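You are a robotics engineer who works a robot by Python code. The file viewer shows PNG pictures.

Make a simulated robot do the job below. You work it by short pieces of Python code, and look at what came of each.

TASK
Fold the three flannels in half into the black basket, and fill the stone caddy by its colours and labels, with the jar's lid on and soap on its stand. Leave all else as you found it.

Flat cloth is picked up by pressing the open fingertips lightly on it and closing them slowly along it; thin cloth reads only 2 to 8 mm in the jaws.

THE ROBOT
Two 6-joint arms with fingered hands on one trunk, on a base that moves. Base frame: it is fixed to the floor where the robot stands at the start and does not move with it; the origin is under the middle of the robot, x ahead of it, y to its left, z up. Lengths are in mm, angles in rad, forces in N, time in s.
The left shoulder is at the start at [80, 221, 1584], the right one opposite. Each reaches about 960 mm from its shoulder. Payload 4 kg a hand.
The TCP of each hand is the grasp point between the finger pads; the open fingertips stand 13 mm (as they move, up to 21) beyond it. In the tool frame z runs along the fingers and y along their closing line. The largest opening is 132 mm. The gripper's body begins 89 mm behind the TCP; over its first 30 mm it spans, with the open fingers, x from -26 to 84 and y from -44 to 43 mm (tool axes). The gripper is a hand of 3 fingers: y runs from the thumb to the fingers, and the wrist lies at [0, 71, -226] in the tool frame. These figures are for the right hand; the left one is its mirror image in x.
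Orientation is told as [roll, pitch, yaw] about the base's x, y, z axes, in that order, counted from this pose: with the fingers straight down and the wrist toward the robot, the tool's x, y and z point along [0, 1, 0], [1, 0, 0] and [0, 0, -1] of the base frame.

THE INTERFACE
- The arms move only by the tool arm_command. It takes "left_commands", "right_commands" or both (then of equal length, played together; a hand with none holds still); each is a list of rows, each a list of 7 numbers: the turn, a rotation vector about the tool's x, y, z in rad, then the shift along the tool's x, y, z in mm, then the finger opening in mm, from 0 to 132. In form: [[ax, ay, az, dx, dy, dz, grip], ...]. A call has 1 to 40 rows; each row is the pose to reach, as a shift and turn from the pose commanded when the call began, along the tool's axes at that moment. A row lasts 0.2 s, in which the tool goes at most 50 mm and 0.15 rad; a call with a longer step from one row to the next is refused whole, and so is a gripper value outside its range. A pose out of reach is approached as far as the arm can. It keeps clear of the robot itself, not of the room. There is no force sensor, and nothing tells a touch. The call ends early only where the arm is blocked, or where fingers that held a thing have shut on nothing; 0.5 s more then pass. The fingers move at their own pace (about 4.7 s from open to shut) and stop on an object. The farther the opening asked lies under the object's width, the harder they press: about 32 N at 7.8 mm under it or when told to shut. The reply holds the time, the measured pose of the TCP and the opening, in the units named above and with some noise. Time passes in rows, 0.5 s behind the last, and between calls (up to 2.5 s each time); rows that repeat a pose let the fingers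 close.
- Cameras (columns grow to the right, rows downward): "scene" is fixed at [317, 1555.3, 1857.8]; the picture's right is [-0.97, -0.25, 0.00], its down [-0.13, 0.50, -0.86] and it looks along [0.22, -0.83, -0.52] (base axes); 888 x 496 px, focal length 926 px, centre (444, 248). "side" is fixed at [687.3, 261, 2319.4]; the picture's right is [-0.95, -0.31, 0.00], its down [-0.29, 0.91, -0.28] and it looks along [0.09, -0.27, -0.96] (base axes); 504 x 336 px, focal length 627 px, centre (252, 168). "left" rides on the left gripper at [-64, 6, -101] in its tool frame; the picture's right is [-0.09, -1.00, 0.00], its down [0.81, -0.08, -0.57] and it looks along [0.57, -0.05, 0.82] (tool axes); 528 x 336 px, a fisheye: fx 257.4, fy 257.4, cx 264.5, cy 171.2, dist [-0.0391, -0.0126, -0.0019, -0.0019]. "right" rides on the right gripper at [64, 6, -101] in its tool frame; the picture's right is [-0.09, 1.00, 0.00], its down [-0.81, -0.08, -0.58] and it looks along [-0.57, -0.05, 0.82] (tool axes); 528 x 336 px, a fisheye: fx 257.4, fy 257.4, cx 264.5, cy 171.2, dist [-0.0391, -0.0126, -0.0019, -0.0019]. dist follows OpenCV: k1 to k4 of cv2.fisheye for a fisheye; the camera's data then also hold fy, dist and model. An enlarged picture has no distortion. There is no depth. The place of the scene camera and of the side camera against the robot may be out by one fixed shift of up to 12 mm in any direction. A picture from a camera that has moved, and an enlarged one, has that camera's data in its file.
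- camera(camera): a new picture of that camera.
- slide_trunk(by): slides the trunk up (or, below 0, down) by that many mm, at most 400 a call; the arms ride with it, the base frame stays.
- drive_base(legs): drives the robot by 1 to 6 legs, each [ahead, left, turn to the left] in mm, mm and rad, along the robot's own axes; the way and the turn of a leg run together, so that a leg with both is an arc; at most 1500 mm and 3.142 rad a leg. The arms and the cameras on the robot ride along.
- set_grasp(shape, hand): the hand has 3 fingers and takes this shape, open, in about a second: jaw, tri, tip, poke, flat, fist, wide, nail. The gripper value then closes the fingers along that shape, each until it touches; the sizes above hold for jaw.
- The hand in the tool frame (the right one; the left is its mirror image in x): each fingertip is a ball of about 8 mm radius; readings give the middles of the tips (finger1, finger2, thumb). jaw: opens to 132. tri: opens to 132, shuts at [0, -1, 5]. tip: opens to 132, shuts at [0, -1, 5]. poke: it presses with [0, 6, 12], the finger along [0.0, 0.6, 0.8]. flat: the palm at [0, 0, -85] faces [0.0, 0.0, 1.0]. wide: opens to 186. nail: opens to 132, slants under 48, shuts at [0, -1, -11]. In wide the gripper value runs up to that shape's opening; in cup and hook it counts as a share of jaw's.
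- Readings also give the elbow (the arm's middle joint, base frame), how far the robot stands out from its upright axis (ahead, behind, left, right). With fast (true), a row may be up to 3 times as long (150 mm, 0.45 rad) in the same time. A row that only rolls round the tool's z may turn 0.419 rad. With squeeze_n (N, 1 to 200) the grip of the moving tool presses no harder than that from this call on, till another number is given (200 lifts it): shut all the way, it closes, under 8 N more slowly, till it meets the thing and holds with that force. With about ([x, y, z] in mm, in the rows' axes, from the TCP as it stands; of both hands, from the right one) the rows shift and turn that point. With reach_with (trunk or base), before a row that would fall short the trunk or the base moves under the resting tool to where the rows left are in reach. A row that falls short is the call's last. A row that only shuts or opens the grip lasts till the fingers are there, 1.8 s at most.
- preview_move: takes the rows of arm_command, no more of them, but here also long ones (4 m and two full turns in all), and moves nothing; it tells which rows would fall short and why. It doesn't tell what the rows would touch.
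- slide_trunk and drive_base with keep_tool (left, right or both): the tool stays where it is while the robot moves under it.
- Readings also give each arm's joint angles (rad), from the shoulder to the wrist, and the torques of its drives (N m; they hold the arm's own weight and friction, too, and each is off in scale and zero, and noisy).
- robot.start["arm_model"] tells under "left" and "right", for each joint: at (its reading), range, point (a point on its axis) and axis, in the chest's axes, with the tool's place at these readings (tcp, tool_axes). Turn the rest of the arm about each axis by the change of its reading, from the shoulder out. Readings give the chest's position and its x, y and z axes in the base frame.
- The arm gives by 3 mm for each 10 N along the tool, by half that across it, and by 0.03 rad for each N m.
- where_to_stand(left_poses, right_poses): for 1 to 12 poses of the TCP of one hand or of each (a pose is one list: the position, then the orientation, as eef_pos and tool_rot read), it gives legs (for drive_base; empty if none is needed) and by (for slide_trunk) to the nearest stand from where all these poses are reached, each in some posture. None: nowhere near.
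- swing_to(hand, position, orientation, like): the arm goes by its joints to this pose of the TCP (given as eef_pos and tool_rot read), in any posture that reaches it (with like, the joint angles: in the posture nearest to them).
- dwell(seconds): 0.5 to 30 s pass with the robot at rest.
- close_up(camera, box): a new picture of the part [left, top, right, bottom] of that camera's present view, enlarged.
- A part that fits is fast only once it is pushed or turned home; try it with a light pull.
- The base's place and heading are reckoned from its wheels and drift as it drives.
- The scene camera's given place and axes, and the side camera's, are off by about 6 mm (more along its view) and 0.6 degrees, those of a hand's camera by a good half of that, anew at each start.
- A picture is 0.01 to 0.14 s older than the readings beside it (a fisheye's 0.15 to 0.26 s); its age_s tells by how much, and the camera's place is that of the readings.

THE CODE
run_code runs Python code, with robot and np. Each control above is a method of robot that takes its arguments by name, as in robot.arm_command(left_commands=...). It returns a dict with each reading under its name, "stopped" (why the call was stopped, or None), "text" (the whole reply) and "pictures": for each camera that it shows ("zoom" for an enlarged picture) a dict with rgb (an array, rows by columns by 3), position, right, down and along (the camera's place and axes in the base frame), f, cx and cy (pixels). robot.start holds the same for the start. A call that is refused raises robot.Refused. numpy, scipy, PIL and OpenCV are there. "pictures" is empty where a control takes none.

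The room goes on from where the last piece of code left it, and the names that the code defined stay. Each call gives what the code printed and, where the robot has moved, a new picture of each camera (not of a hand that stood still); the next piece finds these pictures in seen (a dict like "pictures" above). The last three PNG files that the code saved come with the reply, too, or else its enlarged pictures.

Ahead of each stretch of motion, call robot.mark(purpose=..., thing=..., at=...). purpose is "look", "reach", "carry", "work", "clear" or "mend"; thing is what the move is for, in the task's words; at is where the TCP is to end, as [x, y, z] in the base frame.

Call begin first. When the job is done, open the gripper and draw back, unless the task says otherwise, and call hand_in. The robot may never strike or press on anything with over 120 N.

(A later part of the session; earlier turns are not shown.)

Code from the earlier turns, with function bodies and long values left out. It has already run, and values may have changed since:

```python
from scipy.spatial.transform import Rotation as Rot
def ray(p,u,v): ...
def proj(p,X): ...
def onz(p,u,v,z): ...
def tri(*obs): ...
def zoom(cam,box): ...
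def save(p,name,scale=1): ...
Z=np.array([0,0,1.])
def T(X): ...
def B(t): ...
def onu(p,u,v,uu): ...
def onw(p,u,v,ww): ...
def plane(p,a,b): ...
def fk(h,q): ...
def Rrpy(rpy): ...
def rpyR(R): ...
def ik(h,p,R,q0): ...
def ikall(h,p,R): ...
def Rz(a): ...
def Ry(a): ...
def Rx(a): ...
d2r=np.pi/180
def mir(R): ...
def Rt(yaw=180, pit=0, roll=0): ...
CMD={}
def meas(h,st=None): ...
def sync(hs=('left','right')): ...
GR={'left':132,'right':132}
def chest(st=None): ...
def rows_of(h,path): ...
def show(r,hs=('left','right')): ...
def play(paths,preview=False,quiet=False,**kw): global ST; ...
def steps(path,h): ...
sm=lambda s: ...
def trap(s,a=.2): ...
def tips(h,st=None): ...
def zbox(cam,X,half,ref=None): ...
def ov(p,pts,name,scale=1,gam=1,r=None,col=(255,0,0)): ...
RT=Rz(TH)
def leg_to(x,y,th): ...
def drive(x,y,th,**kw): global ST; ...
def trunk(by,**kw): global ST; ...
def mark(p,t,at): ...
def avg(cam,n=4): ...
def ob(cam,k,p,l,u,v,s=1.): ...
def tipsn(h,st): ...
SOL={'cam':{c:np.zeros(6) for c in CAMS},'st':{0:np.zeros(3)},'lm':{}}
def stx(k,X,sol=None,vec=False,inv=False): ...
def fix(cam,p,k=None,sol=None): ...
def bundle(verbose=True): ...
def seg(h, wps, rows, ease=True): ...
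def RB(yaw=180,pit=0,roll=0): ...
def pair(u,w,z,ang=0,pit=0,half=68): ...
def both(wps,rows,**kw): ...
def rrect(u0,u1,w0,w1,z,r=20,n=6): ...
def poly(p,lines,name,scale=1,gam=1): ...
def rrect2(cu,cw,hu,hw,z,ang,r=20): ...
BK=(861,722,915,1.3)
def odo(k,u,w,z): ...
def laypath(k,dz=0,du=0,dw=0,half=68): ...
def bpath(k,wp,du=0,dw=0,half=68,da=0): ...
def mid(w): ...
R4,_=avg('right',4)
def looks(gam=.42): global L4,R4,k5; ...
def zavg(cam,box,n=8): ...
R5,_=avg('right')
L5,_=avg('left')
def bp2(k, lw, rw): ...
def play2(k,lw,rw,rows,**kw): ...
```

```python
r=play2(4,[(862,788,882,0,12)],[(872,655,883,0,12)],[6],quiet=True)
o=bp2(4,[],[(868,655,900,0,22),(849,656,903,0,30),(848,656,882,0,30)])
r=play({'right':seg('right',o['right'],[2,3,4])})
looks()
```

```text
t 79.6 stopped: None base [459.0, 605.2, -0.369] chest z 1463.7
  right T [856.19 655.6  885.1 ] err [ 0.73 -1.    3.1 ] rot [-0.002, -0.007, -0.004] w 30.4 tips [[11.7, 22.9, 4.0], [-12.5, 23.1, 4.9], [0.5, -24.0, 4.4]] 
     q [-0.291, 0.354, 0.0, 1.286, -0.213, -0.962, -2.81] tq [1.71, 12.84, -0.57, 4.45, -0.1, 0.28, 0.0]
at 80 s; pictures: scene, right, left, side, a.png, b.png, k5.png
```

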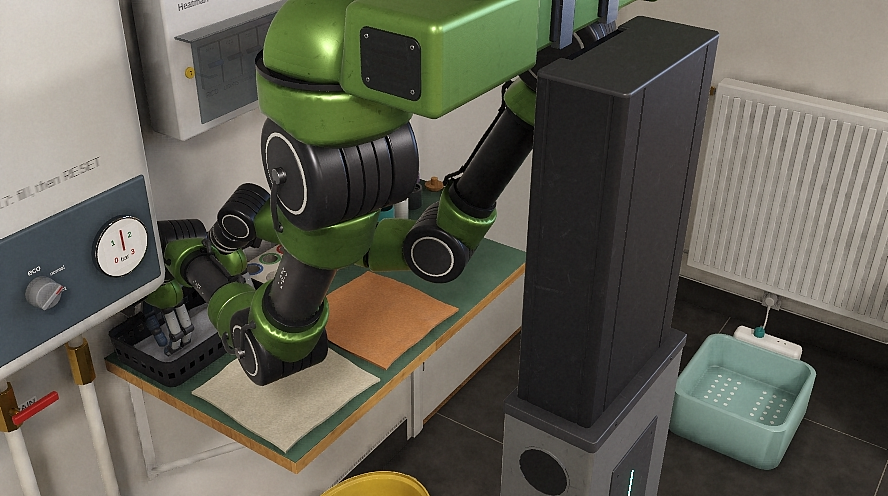

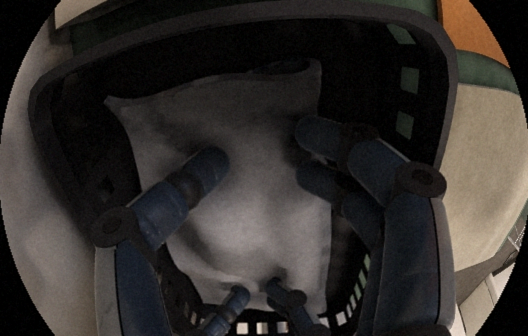

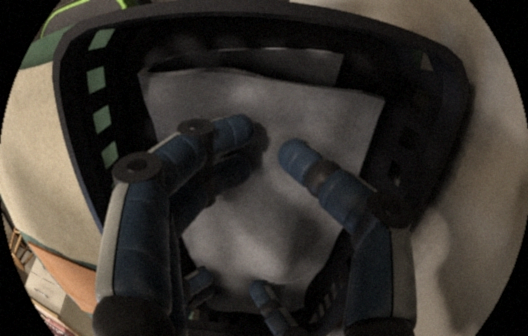

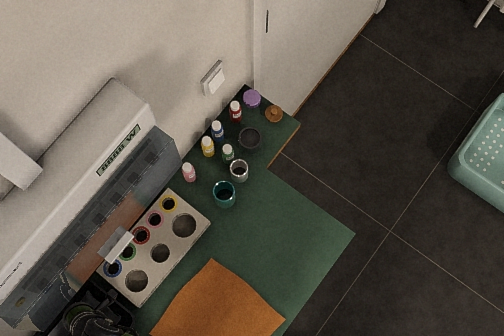

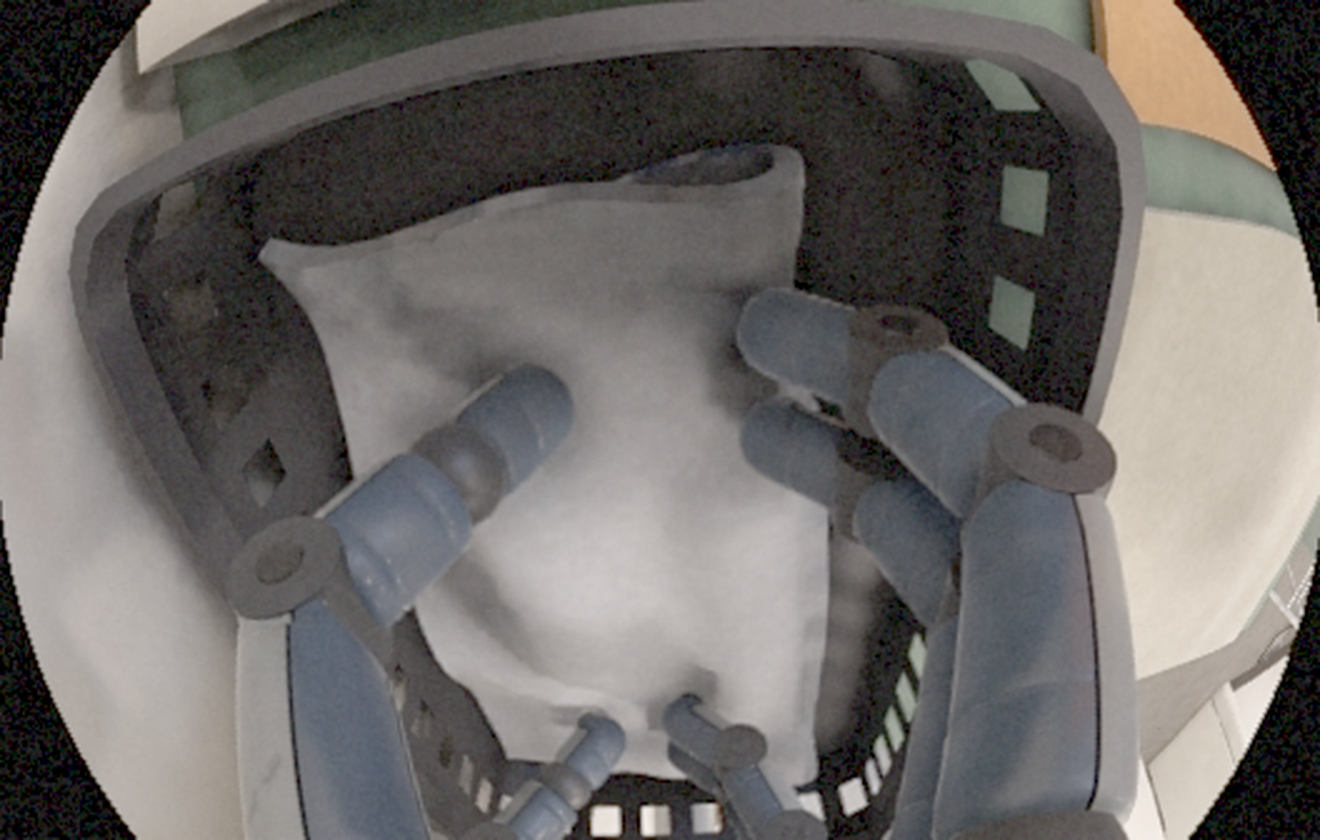

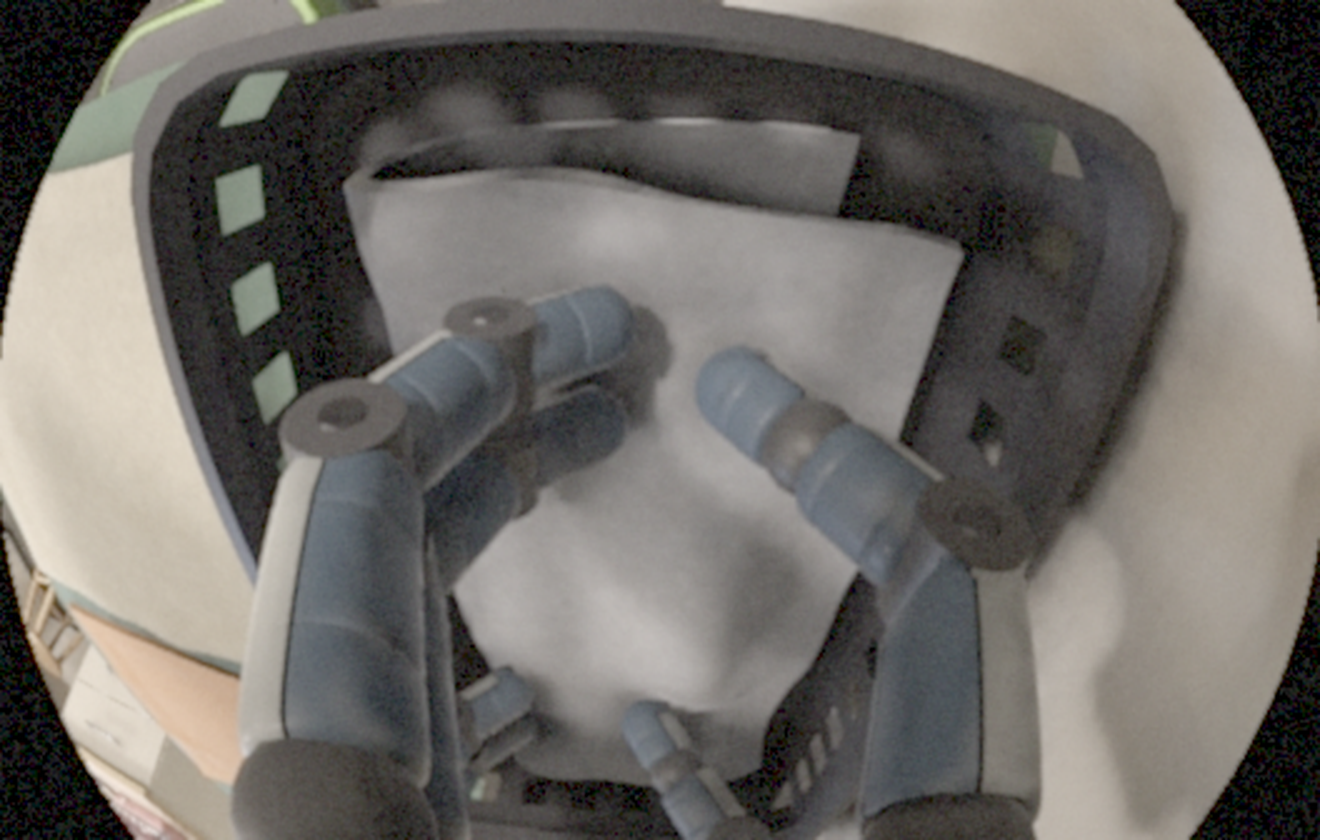

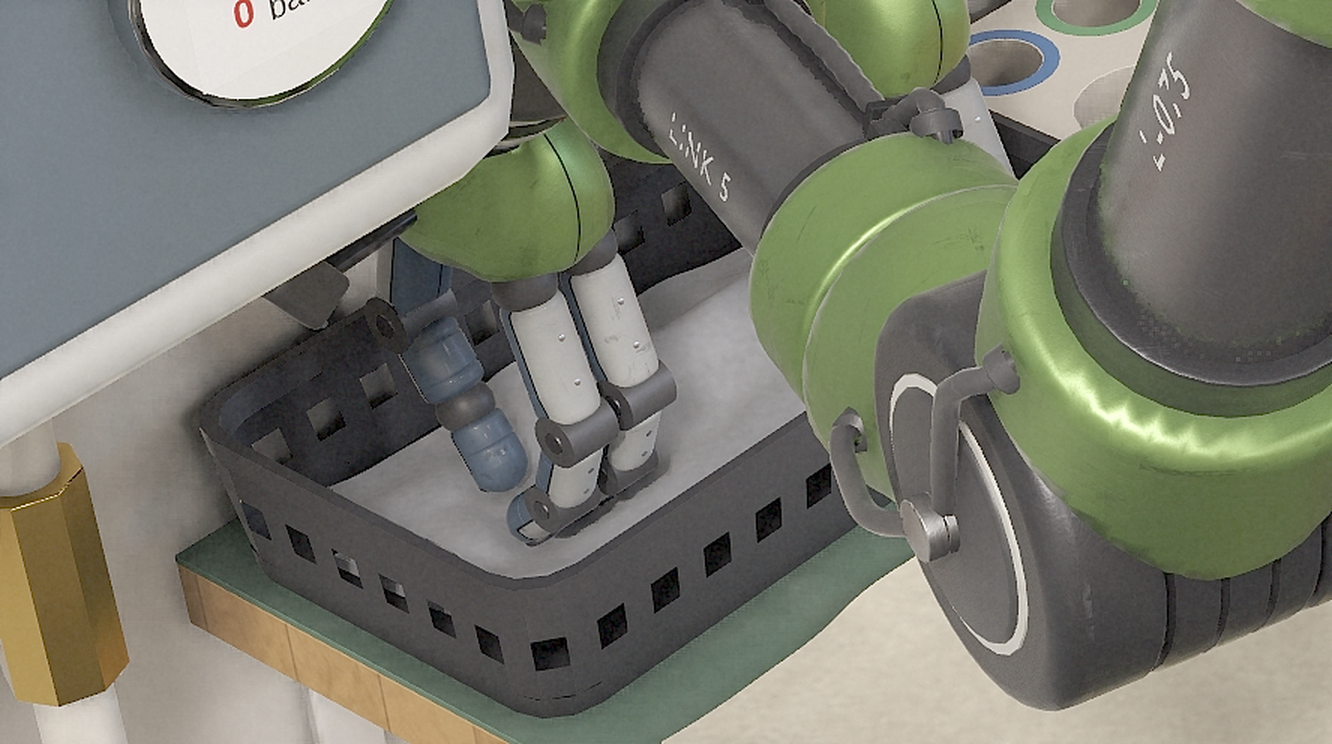

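```python
p0,R0_=CMD['right']
pa=[(p0+Z*.5,R0_,float(g)) for g in np.linspace(30,0,8)[1:]]+[(p0+Z*.5,R0_,0.)]
r=play({'right':pa},squeeze_n=20)
o=bp2(4,[],[(850,658,905,0,0),(858,680,958,5,0)])
pa={'right':seg('right',o['right'],[3,5])}
play(pa,preview=True)
r=play(pa)
looks()
```

```text
t 81.6 stopped: None base [459.0, 605.2, -0.369] chest z 1463.6
  right T [855.57 655.26 883.5 ] err [ 0.12 -1.34  1.  ] rot [-0.001, -0.004, -0.004] w 13.8 tips [[12.5, 10.7, 3.7], [-11.9, 9.3, 2.7], [-0.2, -8.3, -0.5]] 
     q [-0.291, 0.354, 0.0, 1.283, -0.211, -0.963, -2.812] tq [1.18, 14.37, -0.59, 6.04, -0.12, 0.39, 0.0]
every row is in reach
right fingertips at the last pose, as now bent (base frame): [[1038.0, 318.0, 954.0], [1047.0, 340.0, 955.0], [1059.0, 323.0, 959.0]]
t 83.8 stopped: None base [459.0, 605.2, -0.369] chest z 1463.6
  right T [865.21 679.61 957.2 ] err [-0.23 -1.   -0.8 ] rot [-0.002, 0.002, 0.0] w 10.3 tips [[11.6, 9.0, 3.1], [-11.9, 9.3, 2.7], [-0.6, -7.5, 1.3]] 
     q [-0.342, 0.361, 0.0, 1.471, -0.253, -1.084, -2.796] tq [1.74, 18.56, -0.55, 8.23, -0.8, 0.9, -0.18]
at 84 s; pictures: scene, right, side, a.png, b.png, k5.png
```

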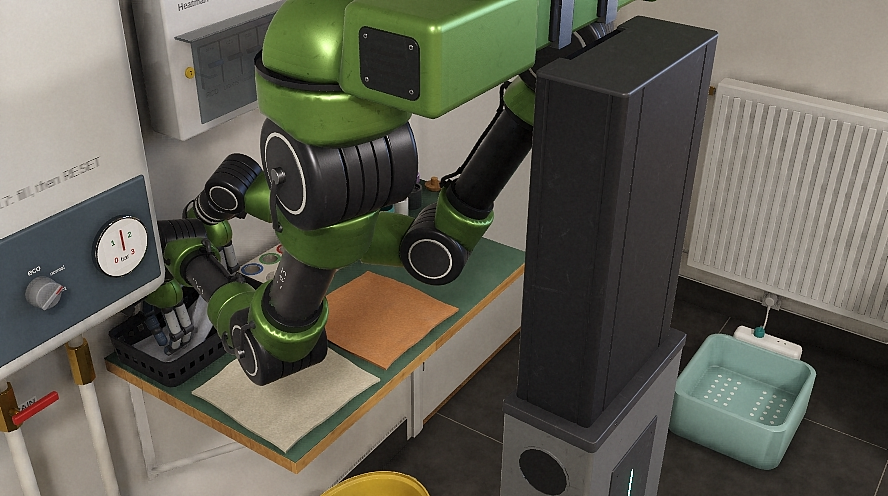

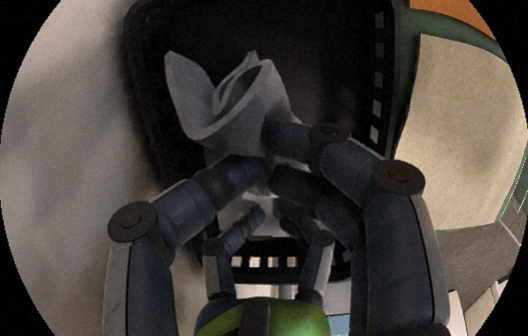

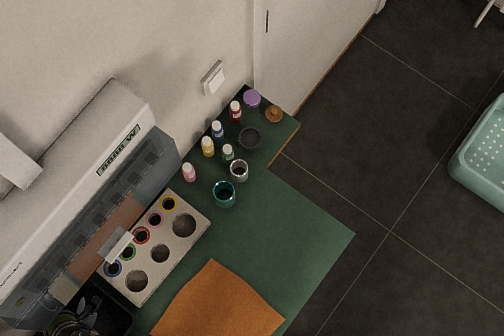

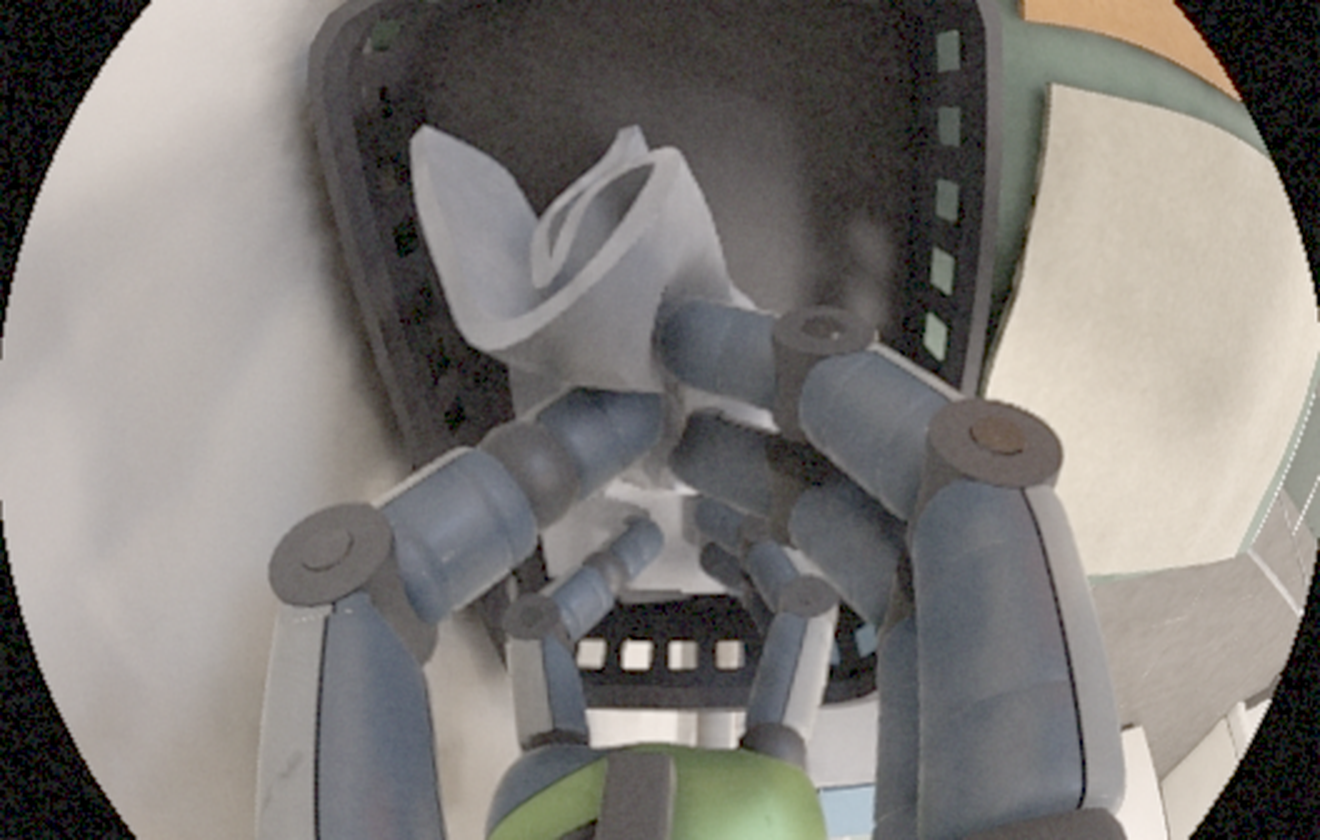

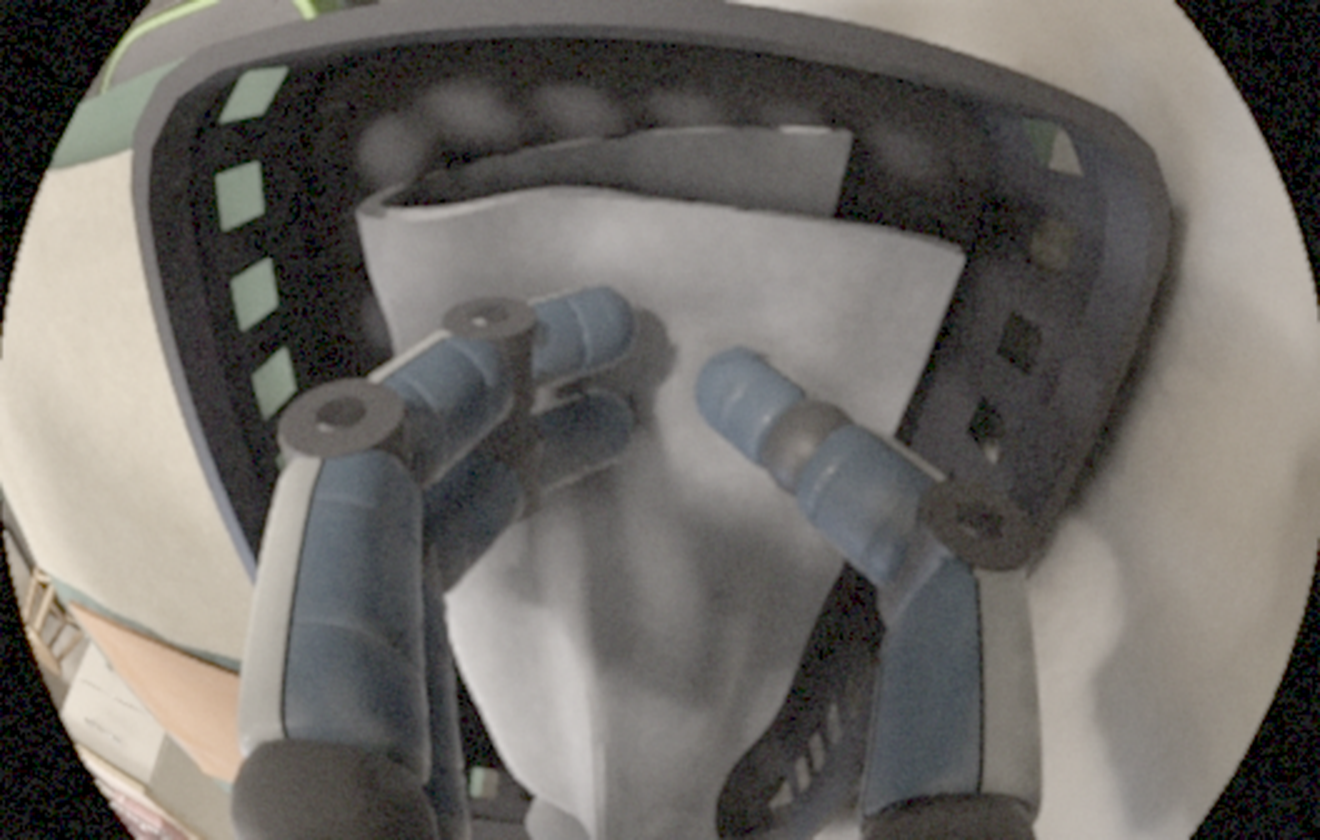

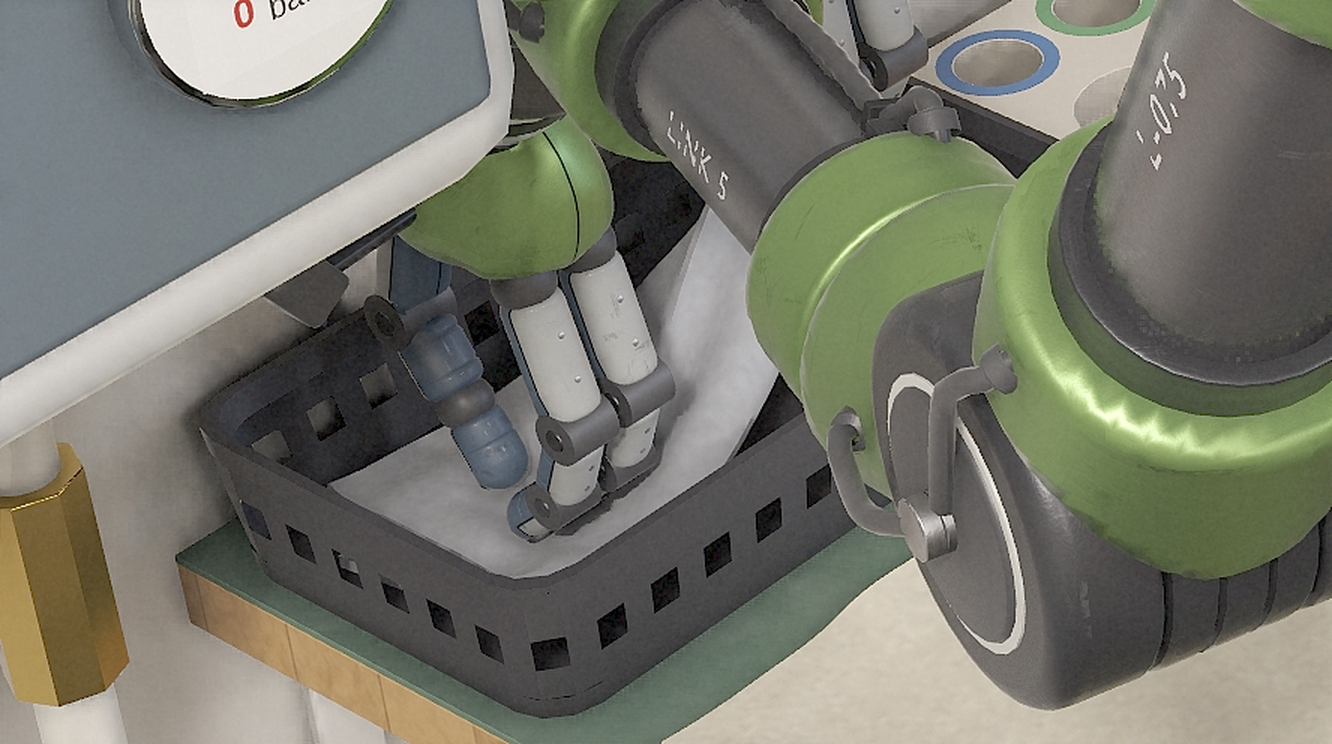

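```python
a=zavg('right',[150,30,320,180],3);ov(a,[],'a.png',1.6,.5)
d5=zoom('side',[40,272,136,336]);ov(d5,[],'d5.png',2,.5)
rr=fix('right',R4,4)
for z in (880,900,920,940): print(z,T(onz(rr,630/2.5,128/2.5,z)),T(onz(rr,420/2.5,130/2.5,z)))
```

```text
880 [869.07 640.33 880.  ] [929.43 632.84 880.  ]
900 [866.29 637.55 900.  ] [919.62 630.93 900.  ]
920 [863.51 634.77 920.  ] [909.81 629.02 920.  ]
940 [860.73 631.99 940.  ] [900.01 627.11 940.  ]
at 84 s; pictures: a.png, d5.png
```

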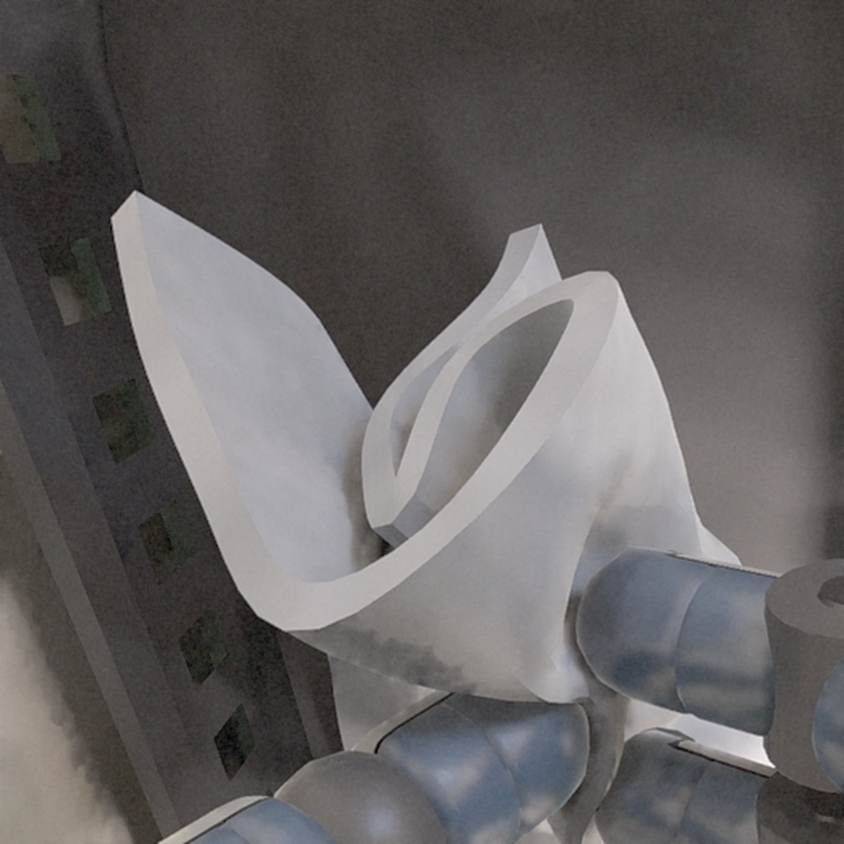

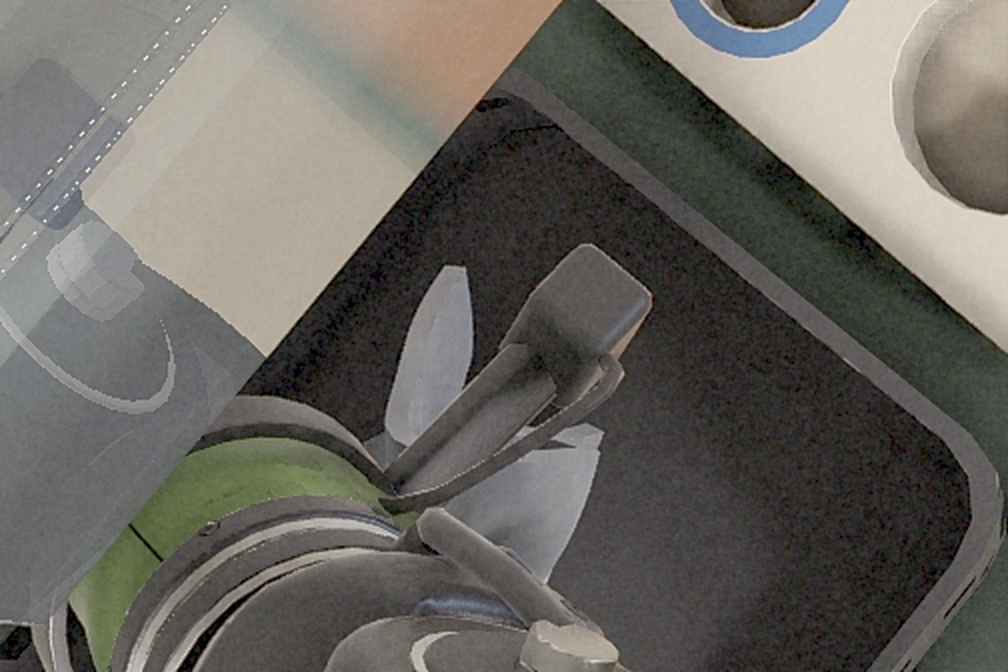

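```python
o=bp2(4,[],[(896,677,950,42,0),(880,665,924,38,0),(858,658,904,22,0),(846,656,892,4,0)])
pa={'right':seg('right',o['right'],[6,4,4,4])}
print(steps(pa['right'],'right'));play(pa,preview=True)
r=play(pa)
looks()
```

```text
(np.float64(10.13315418540757), 0.1746945297598028)
every row is in reach
right fingertips at the last pose, as now bent (base frame): [[1019.0, 299.0, 889.0], [1027.0, 322.0, 889.0], [1038.0, 305.0, 892.0]]
Traceback (most recent call last):
  File "code51", line 5, in <module>
    r=play(pa)
  File "code9", line 34, in play
    r=robot.arm_command(**args,**kw)
Refused: row 1 steps farther than a row can; nothing moved
at 84 s; pictures: scene, side
```

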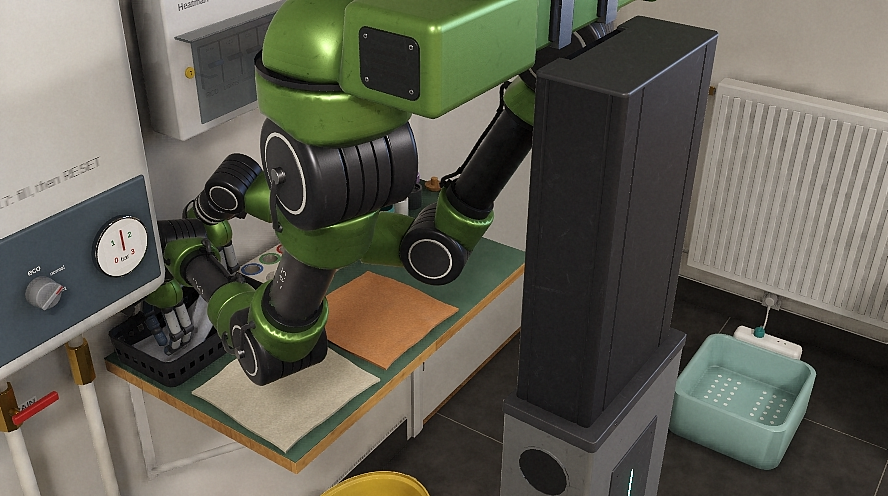

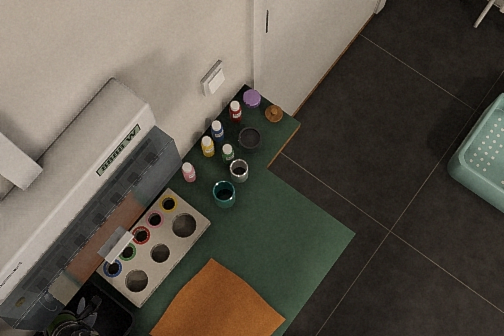

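```python
def seg(h,wps,rows,ease=True):
    from scipy.interpolate import PchipInterpolator
    t=np.r_[0,np.cumsum(rows)].astype(float);n=int(t[-1])
    Ps=np.array([CMD[h][0]]+[w[0] for w in wps]);Rs=[CMD[h][1]]+[w[1] for w in wps];G=[GR[h]]+[w[2] for w in wps]
    tt=np.r_[-1,t,n+1];pad=lambda a:np.concatenate([a[:1],a,a[-1:]])
    PT=np.array([T(p) for p in Ps])
    fp=PchipInterpolator(tt,pad(PT)) if ease else PchipInterpolator(t,PT)
    rv=np.array([Rot.from_matrix(R@Rs[0].T).as_rotvec() for R in Rs])
    fr=PchipInterpolator(tt,pad(rv))
    return [(B(fp(i)),Rot.from_rotvec(fr(i)).as_matrix()@Rs[0],float(np.interp(i,t,G))) for i in range(1,n+1)]
o=bp2(4,[],[(896,677,950,42,0),(880,665,924,38,0),(858,658,904,22,0)])
pa={'right':seg('right',o['right'],[7,4,4])}
print(steps(pa['right'],'right'))
r=play(pa)
looks()
```

```text
(np.float64(10.201861878163706), 0.13743831806520945)
t 87.6 stopped: None base [459.0, 605.2, -0.369] chest z 1463.6
  right T [864.62 657.33 904.  ] err [-0.83 -1.27  0.  ] rot [0.004, 0.002, 0.001] w 7.6 tips [[11.7, 7.4, 4.1], [-12.3, 7.5, 2.6], [-0.6, -7.5, 1.3]] 
     q [-0.333, 0.168, 0.0, 1.48, -0.463, -0.639, -2.609] tq [0.9, 13.34, -0.03, 7.8, -0.24, 0.75, 0.02]
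at 88 s; pictures: scene, right, side, a.png, b.png, k5.png
```

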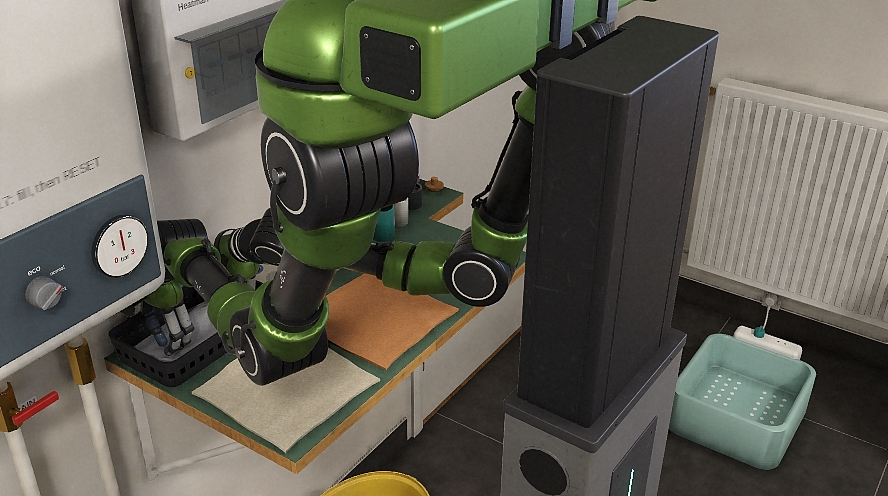

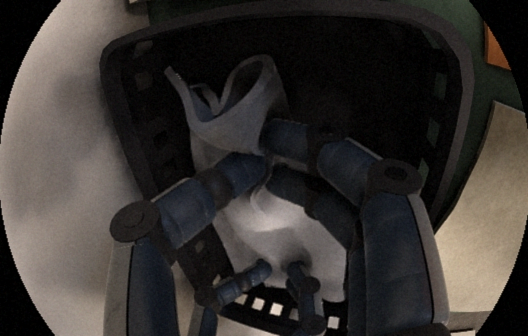

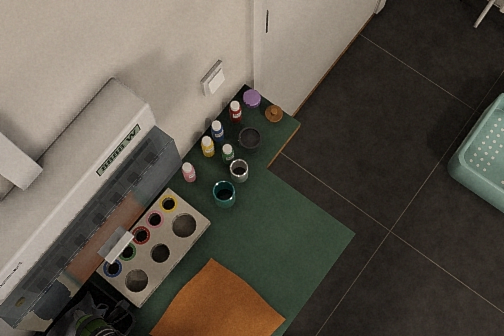

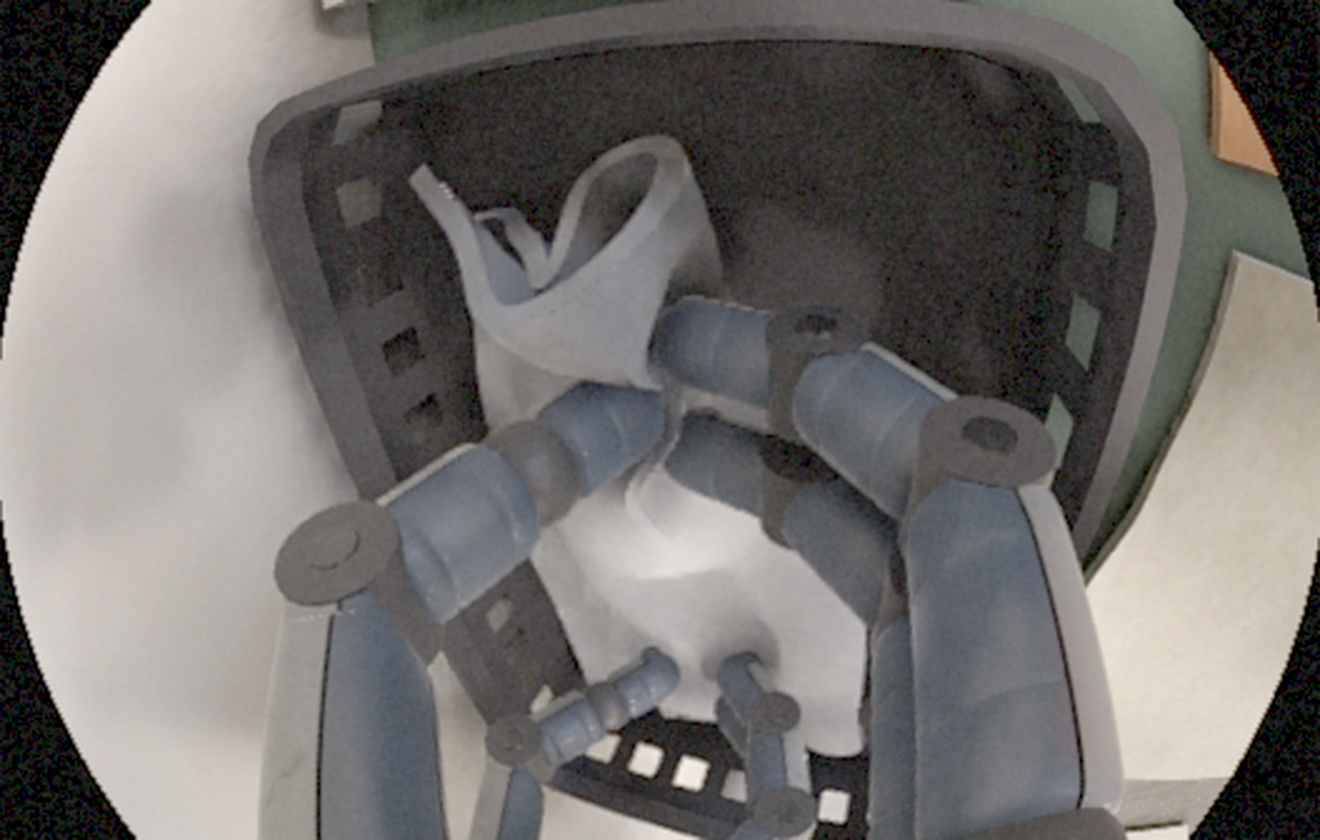

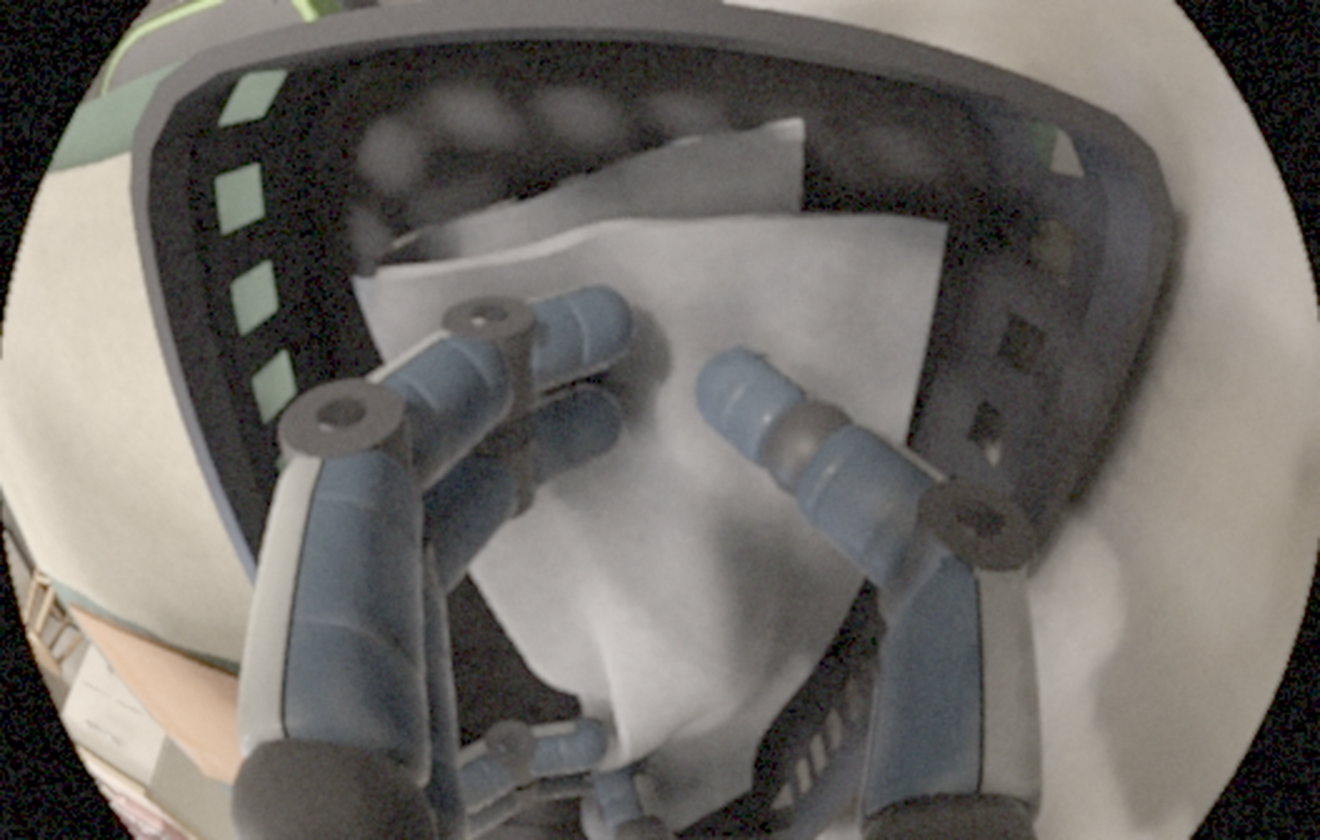

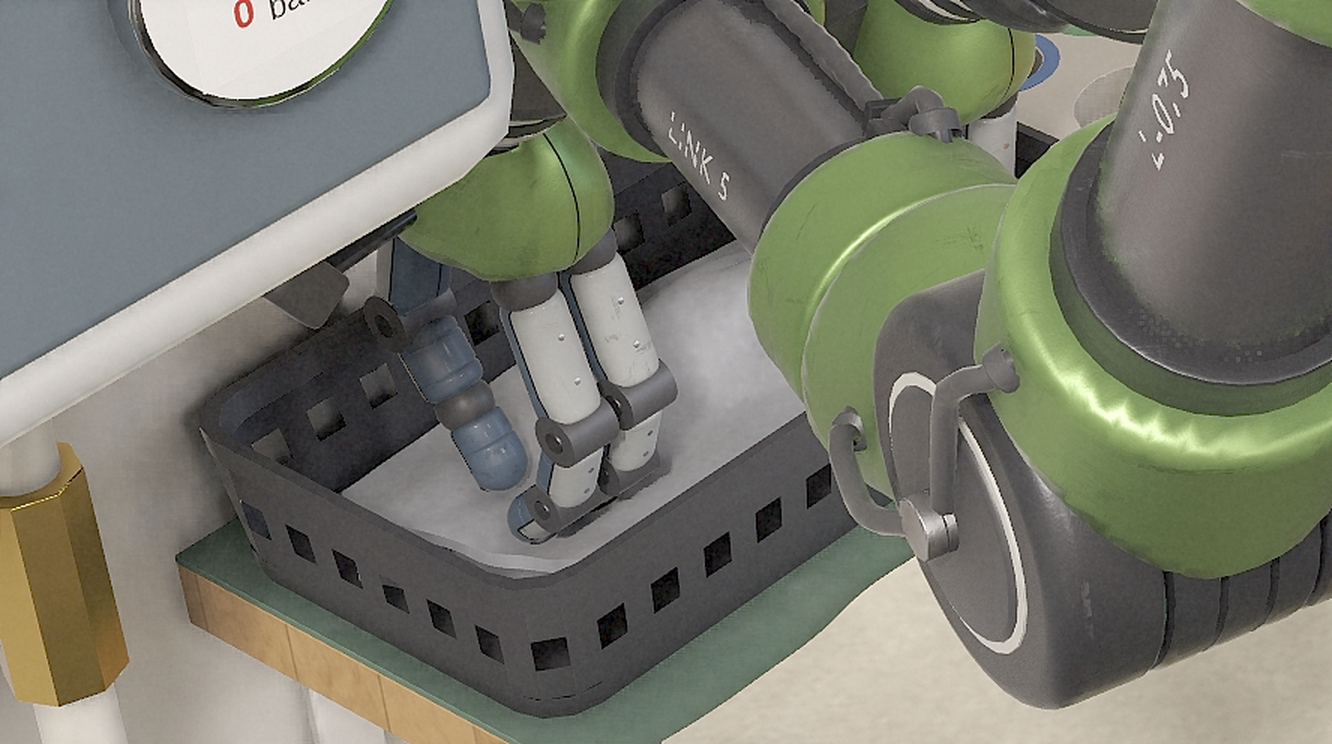

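```python
o=bp2(4,[],[(843,653,893,2,0),(845,653,886,0,0),(850,653,884,0,16),(853,653,884,0,32)])
pa={'right':seg('right',o['right'],[4,2,3,3])}
r=play(pa)
mark('clear','grey flannel',B(odo(4,850,720,950)))
r=play2(4,[(861,788,905,0,20),(850,788,950,0,38)],[(854,653,905,0,34),(851,652,950,0,38)],[3,4])
looks()
```

```text
t 90.8 stopped: None base [459.0, 605.2, -0.369] chest z 1463.6
  right T [860.41 652.4  883.8 ] err [-0.04 -1.2  -0.2 ] rot [-0.0, -0.0, -0.002] w 27.1 tips [[12.1, 16.0, 2.3], [-12.2, 15.0, 1.8], [0.3, -12.9, -1.4]] 
     q [-0.283, 0.367, 0.0, 1.267, -0.204, -0.96, -2.822] tq [0.26, 16.58, -0.45, 6.75, -0.15, 0.67, 0.0]
t 92.8 stopped: None base [459.0, 605.2, -0.369] chest z 1463.6
  left T [857.61 787.18 950.  ] err [ 0.2  -1.42  0.  ] rot [0.001, 0.002, -0.006] w 37.6 tips [[-11.7, 27.4, 4.8], [12.1, 26.5, 5.1], [0.5, -27.8, 4.5]] 
     q [-0.321, 0.384, 0.0, 1.436, -0.237, -1.159, -2.779] tq [0.47, 16.59, -0.24, 7.31, -0.13, 0.42, -0.13]
  right T [858.32 650.85 949.4 ] err [-0.13 -1.75 -0.6 ] rot [-0.001, -0.002, -0.002] w 37.4 tips [[11.9, 27.5, 5.1], [-11.4, 26.5, 4.9], [0.2, -28.1, 4.2]] 
     q [-0.281, 0.367, 0.0, 1.459, -0.183, -1.147, -2.868] tq [1.13, 17.23, -0.08, 7.25, 0.05, 0.5, -0.04]
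at 93 s; pictures: scene, right, left, side, a.png, b.png, k5.png
```

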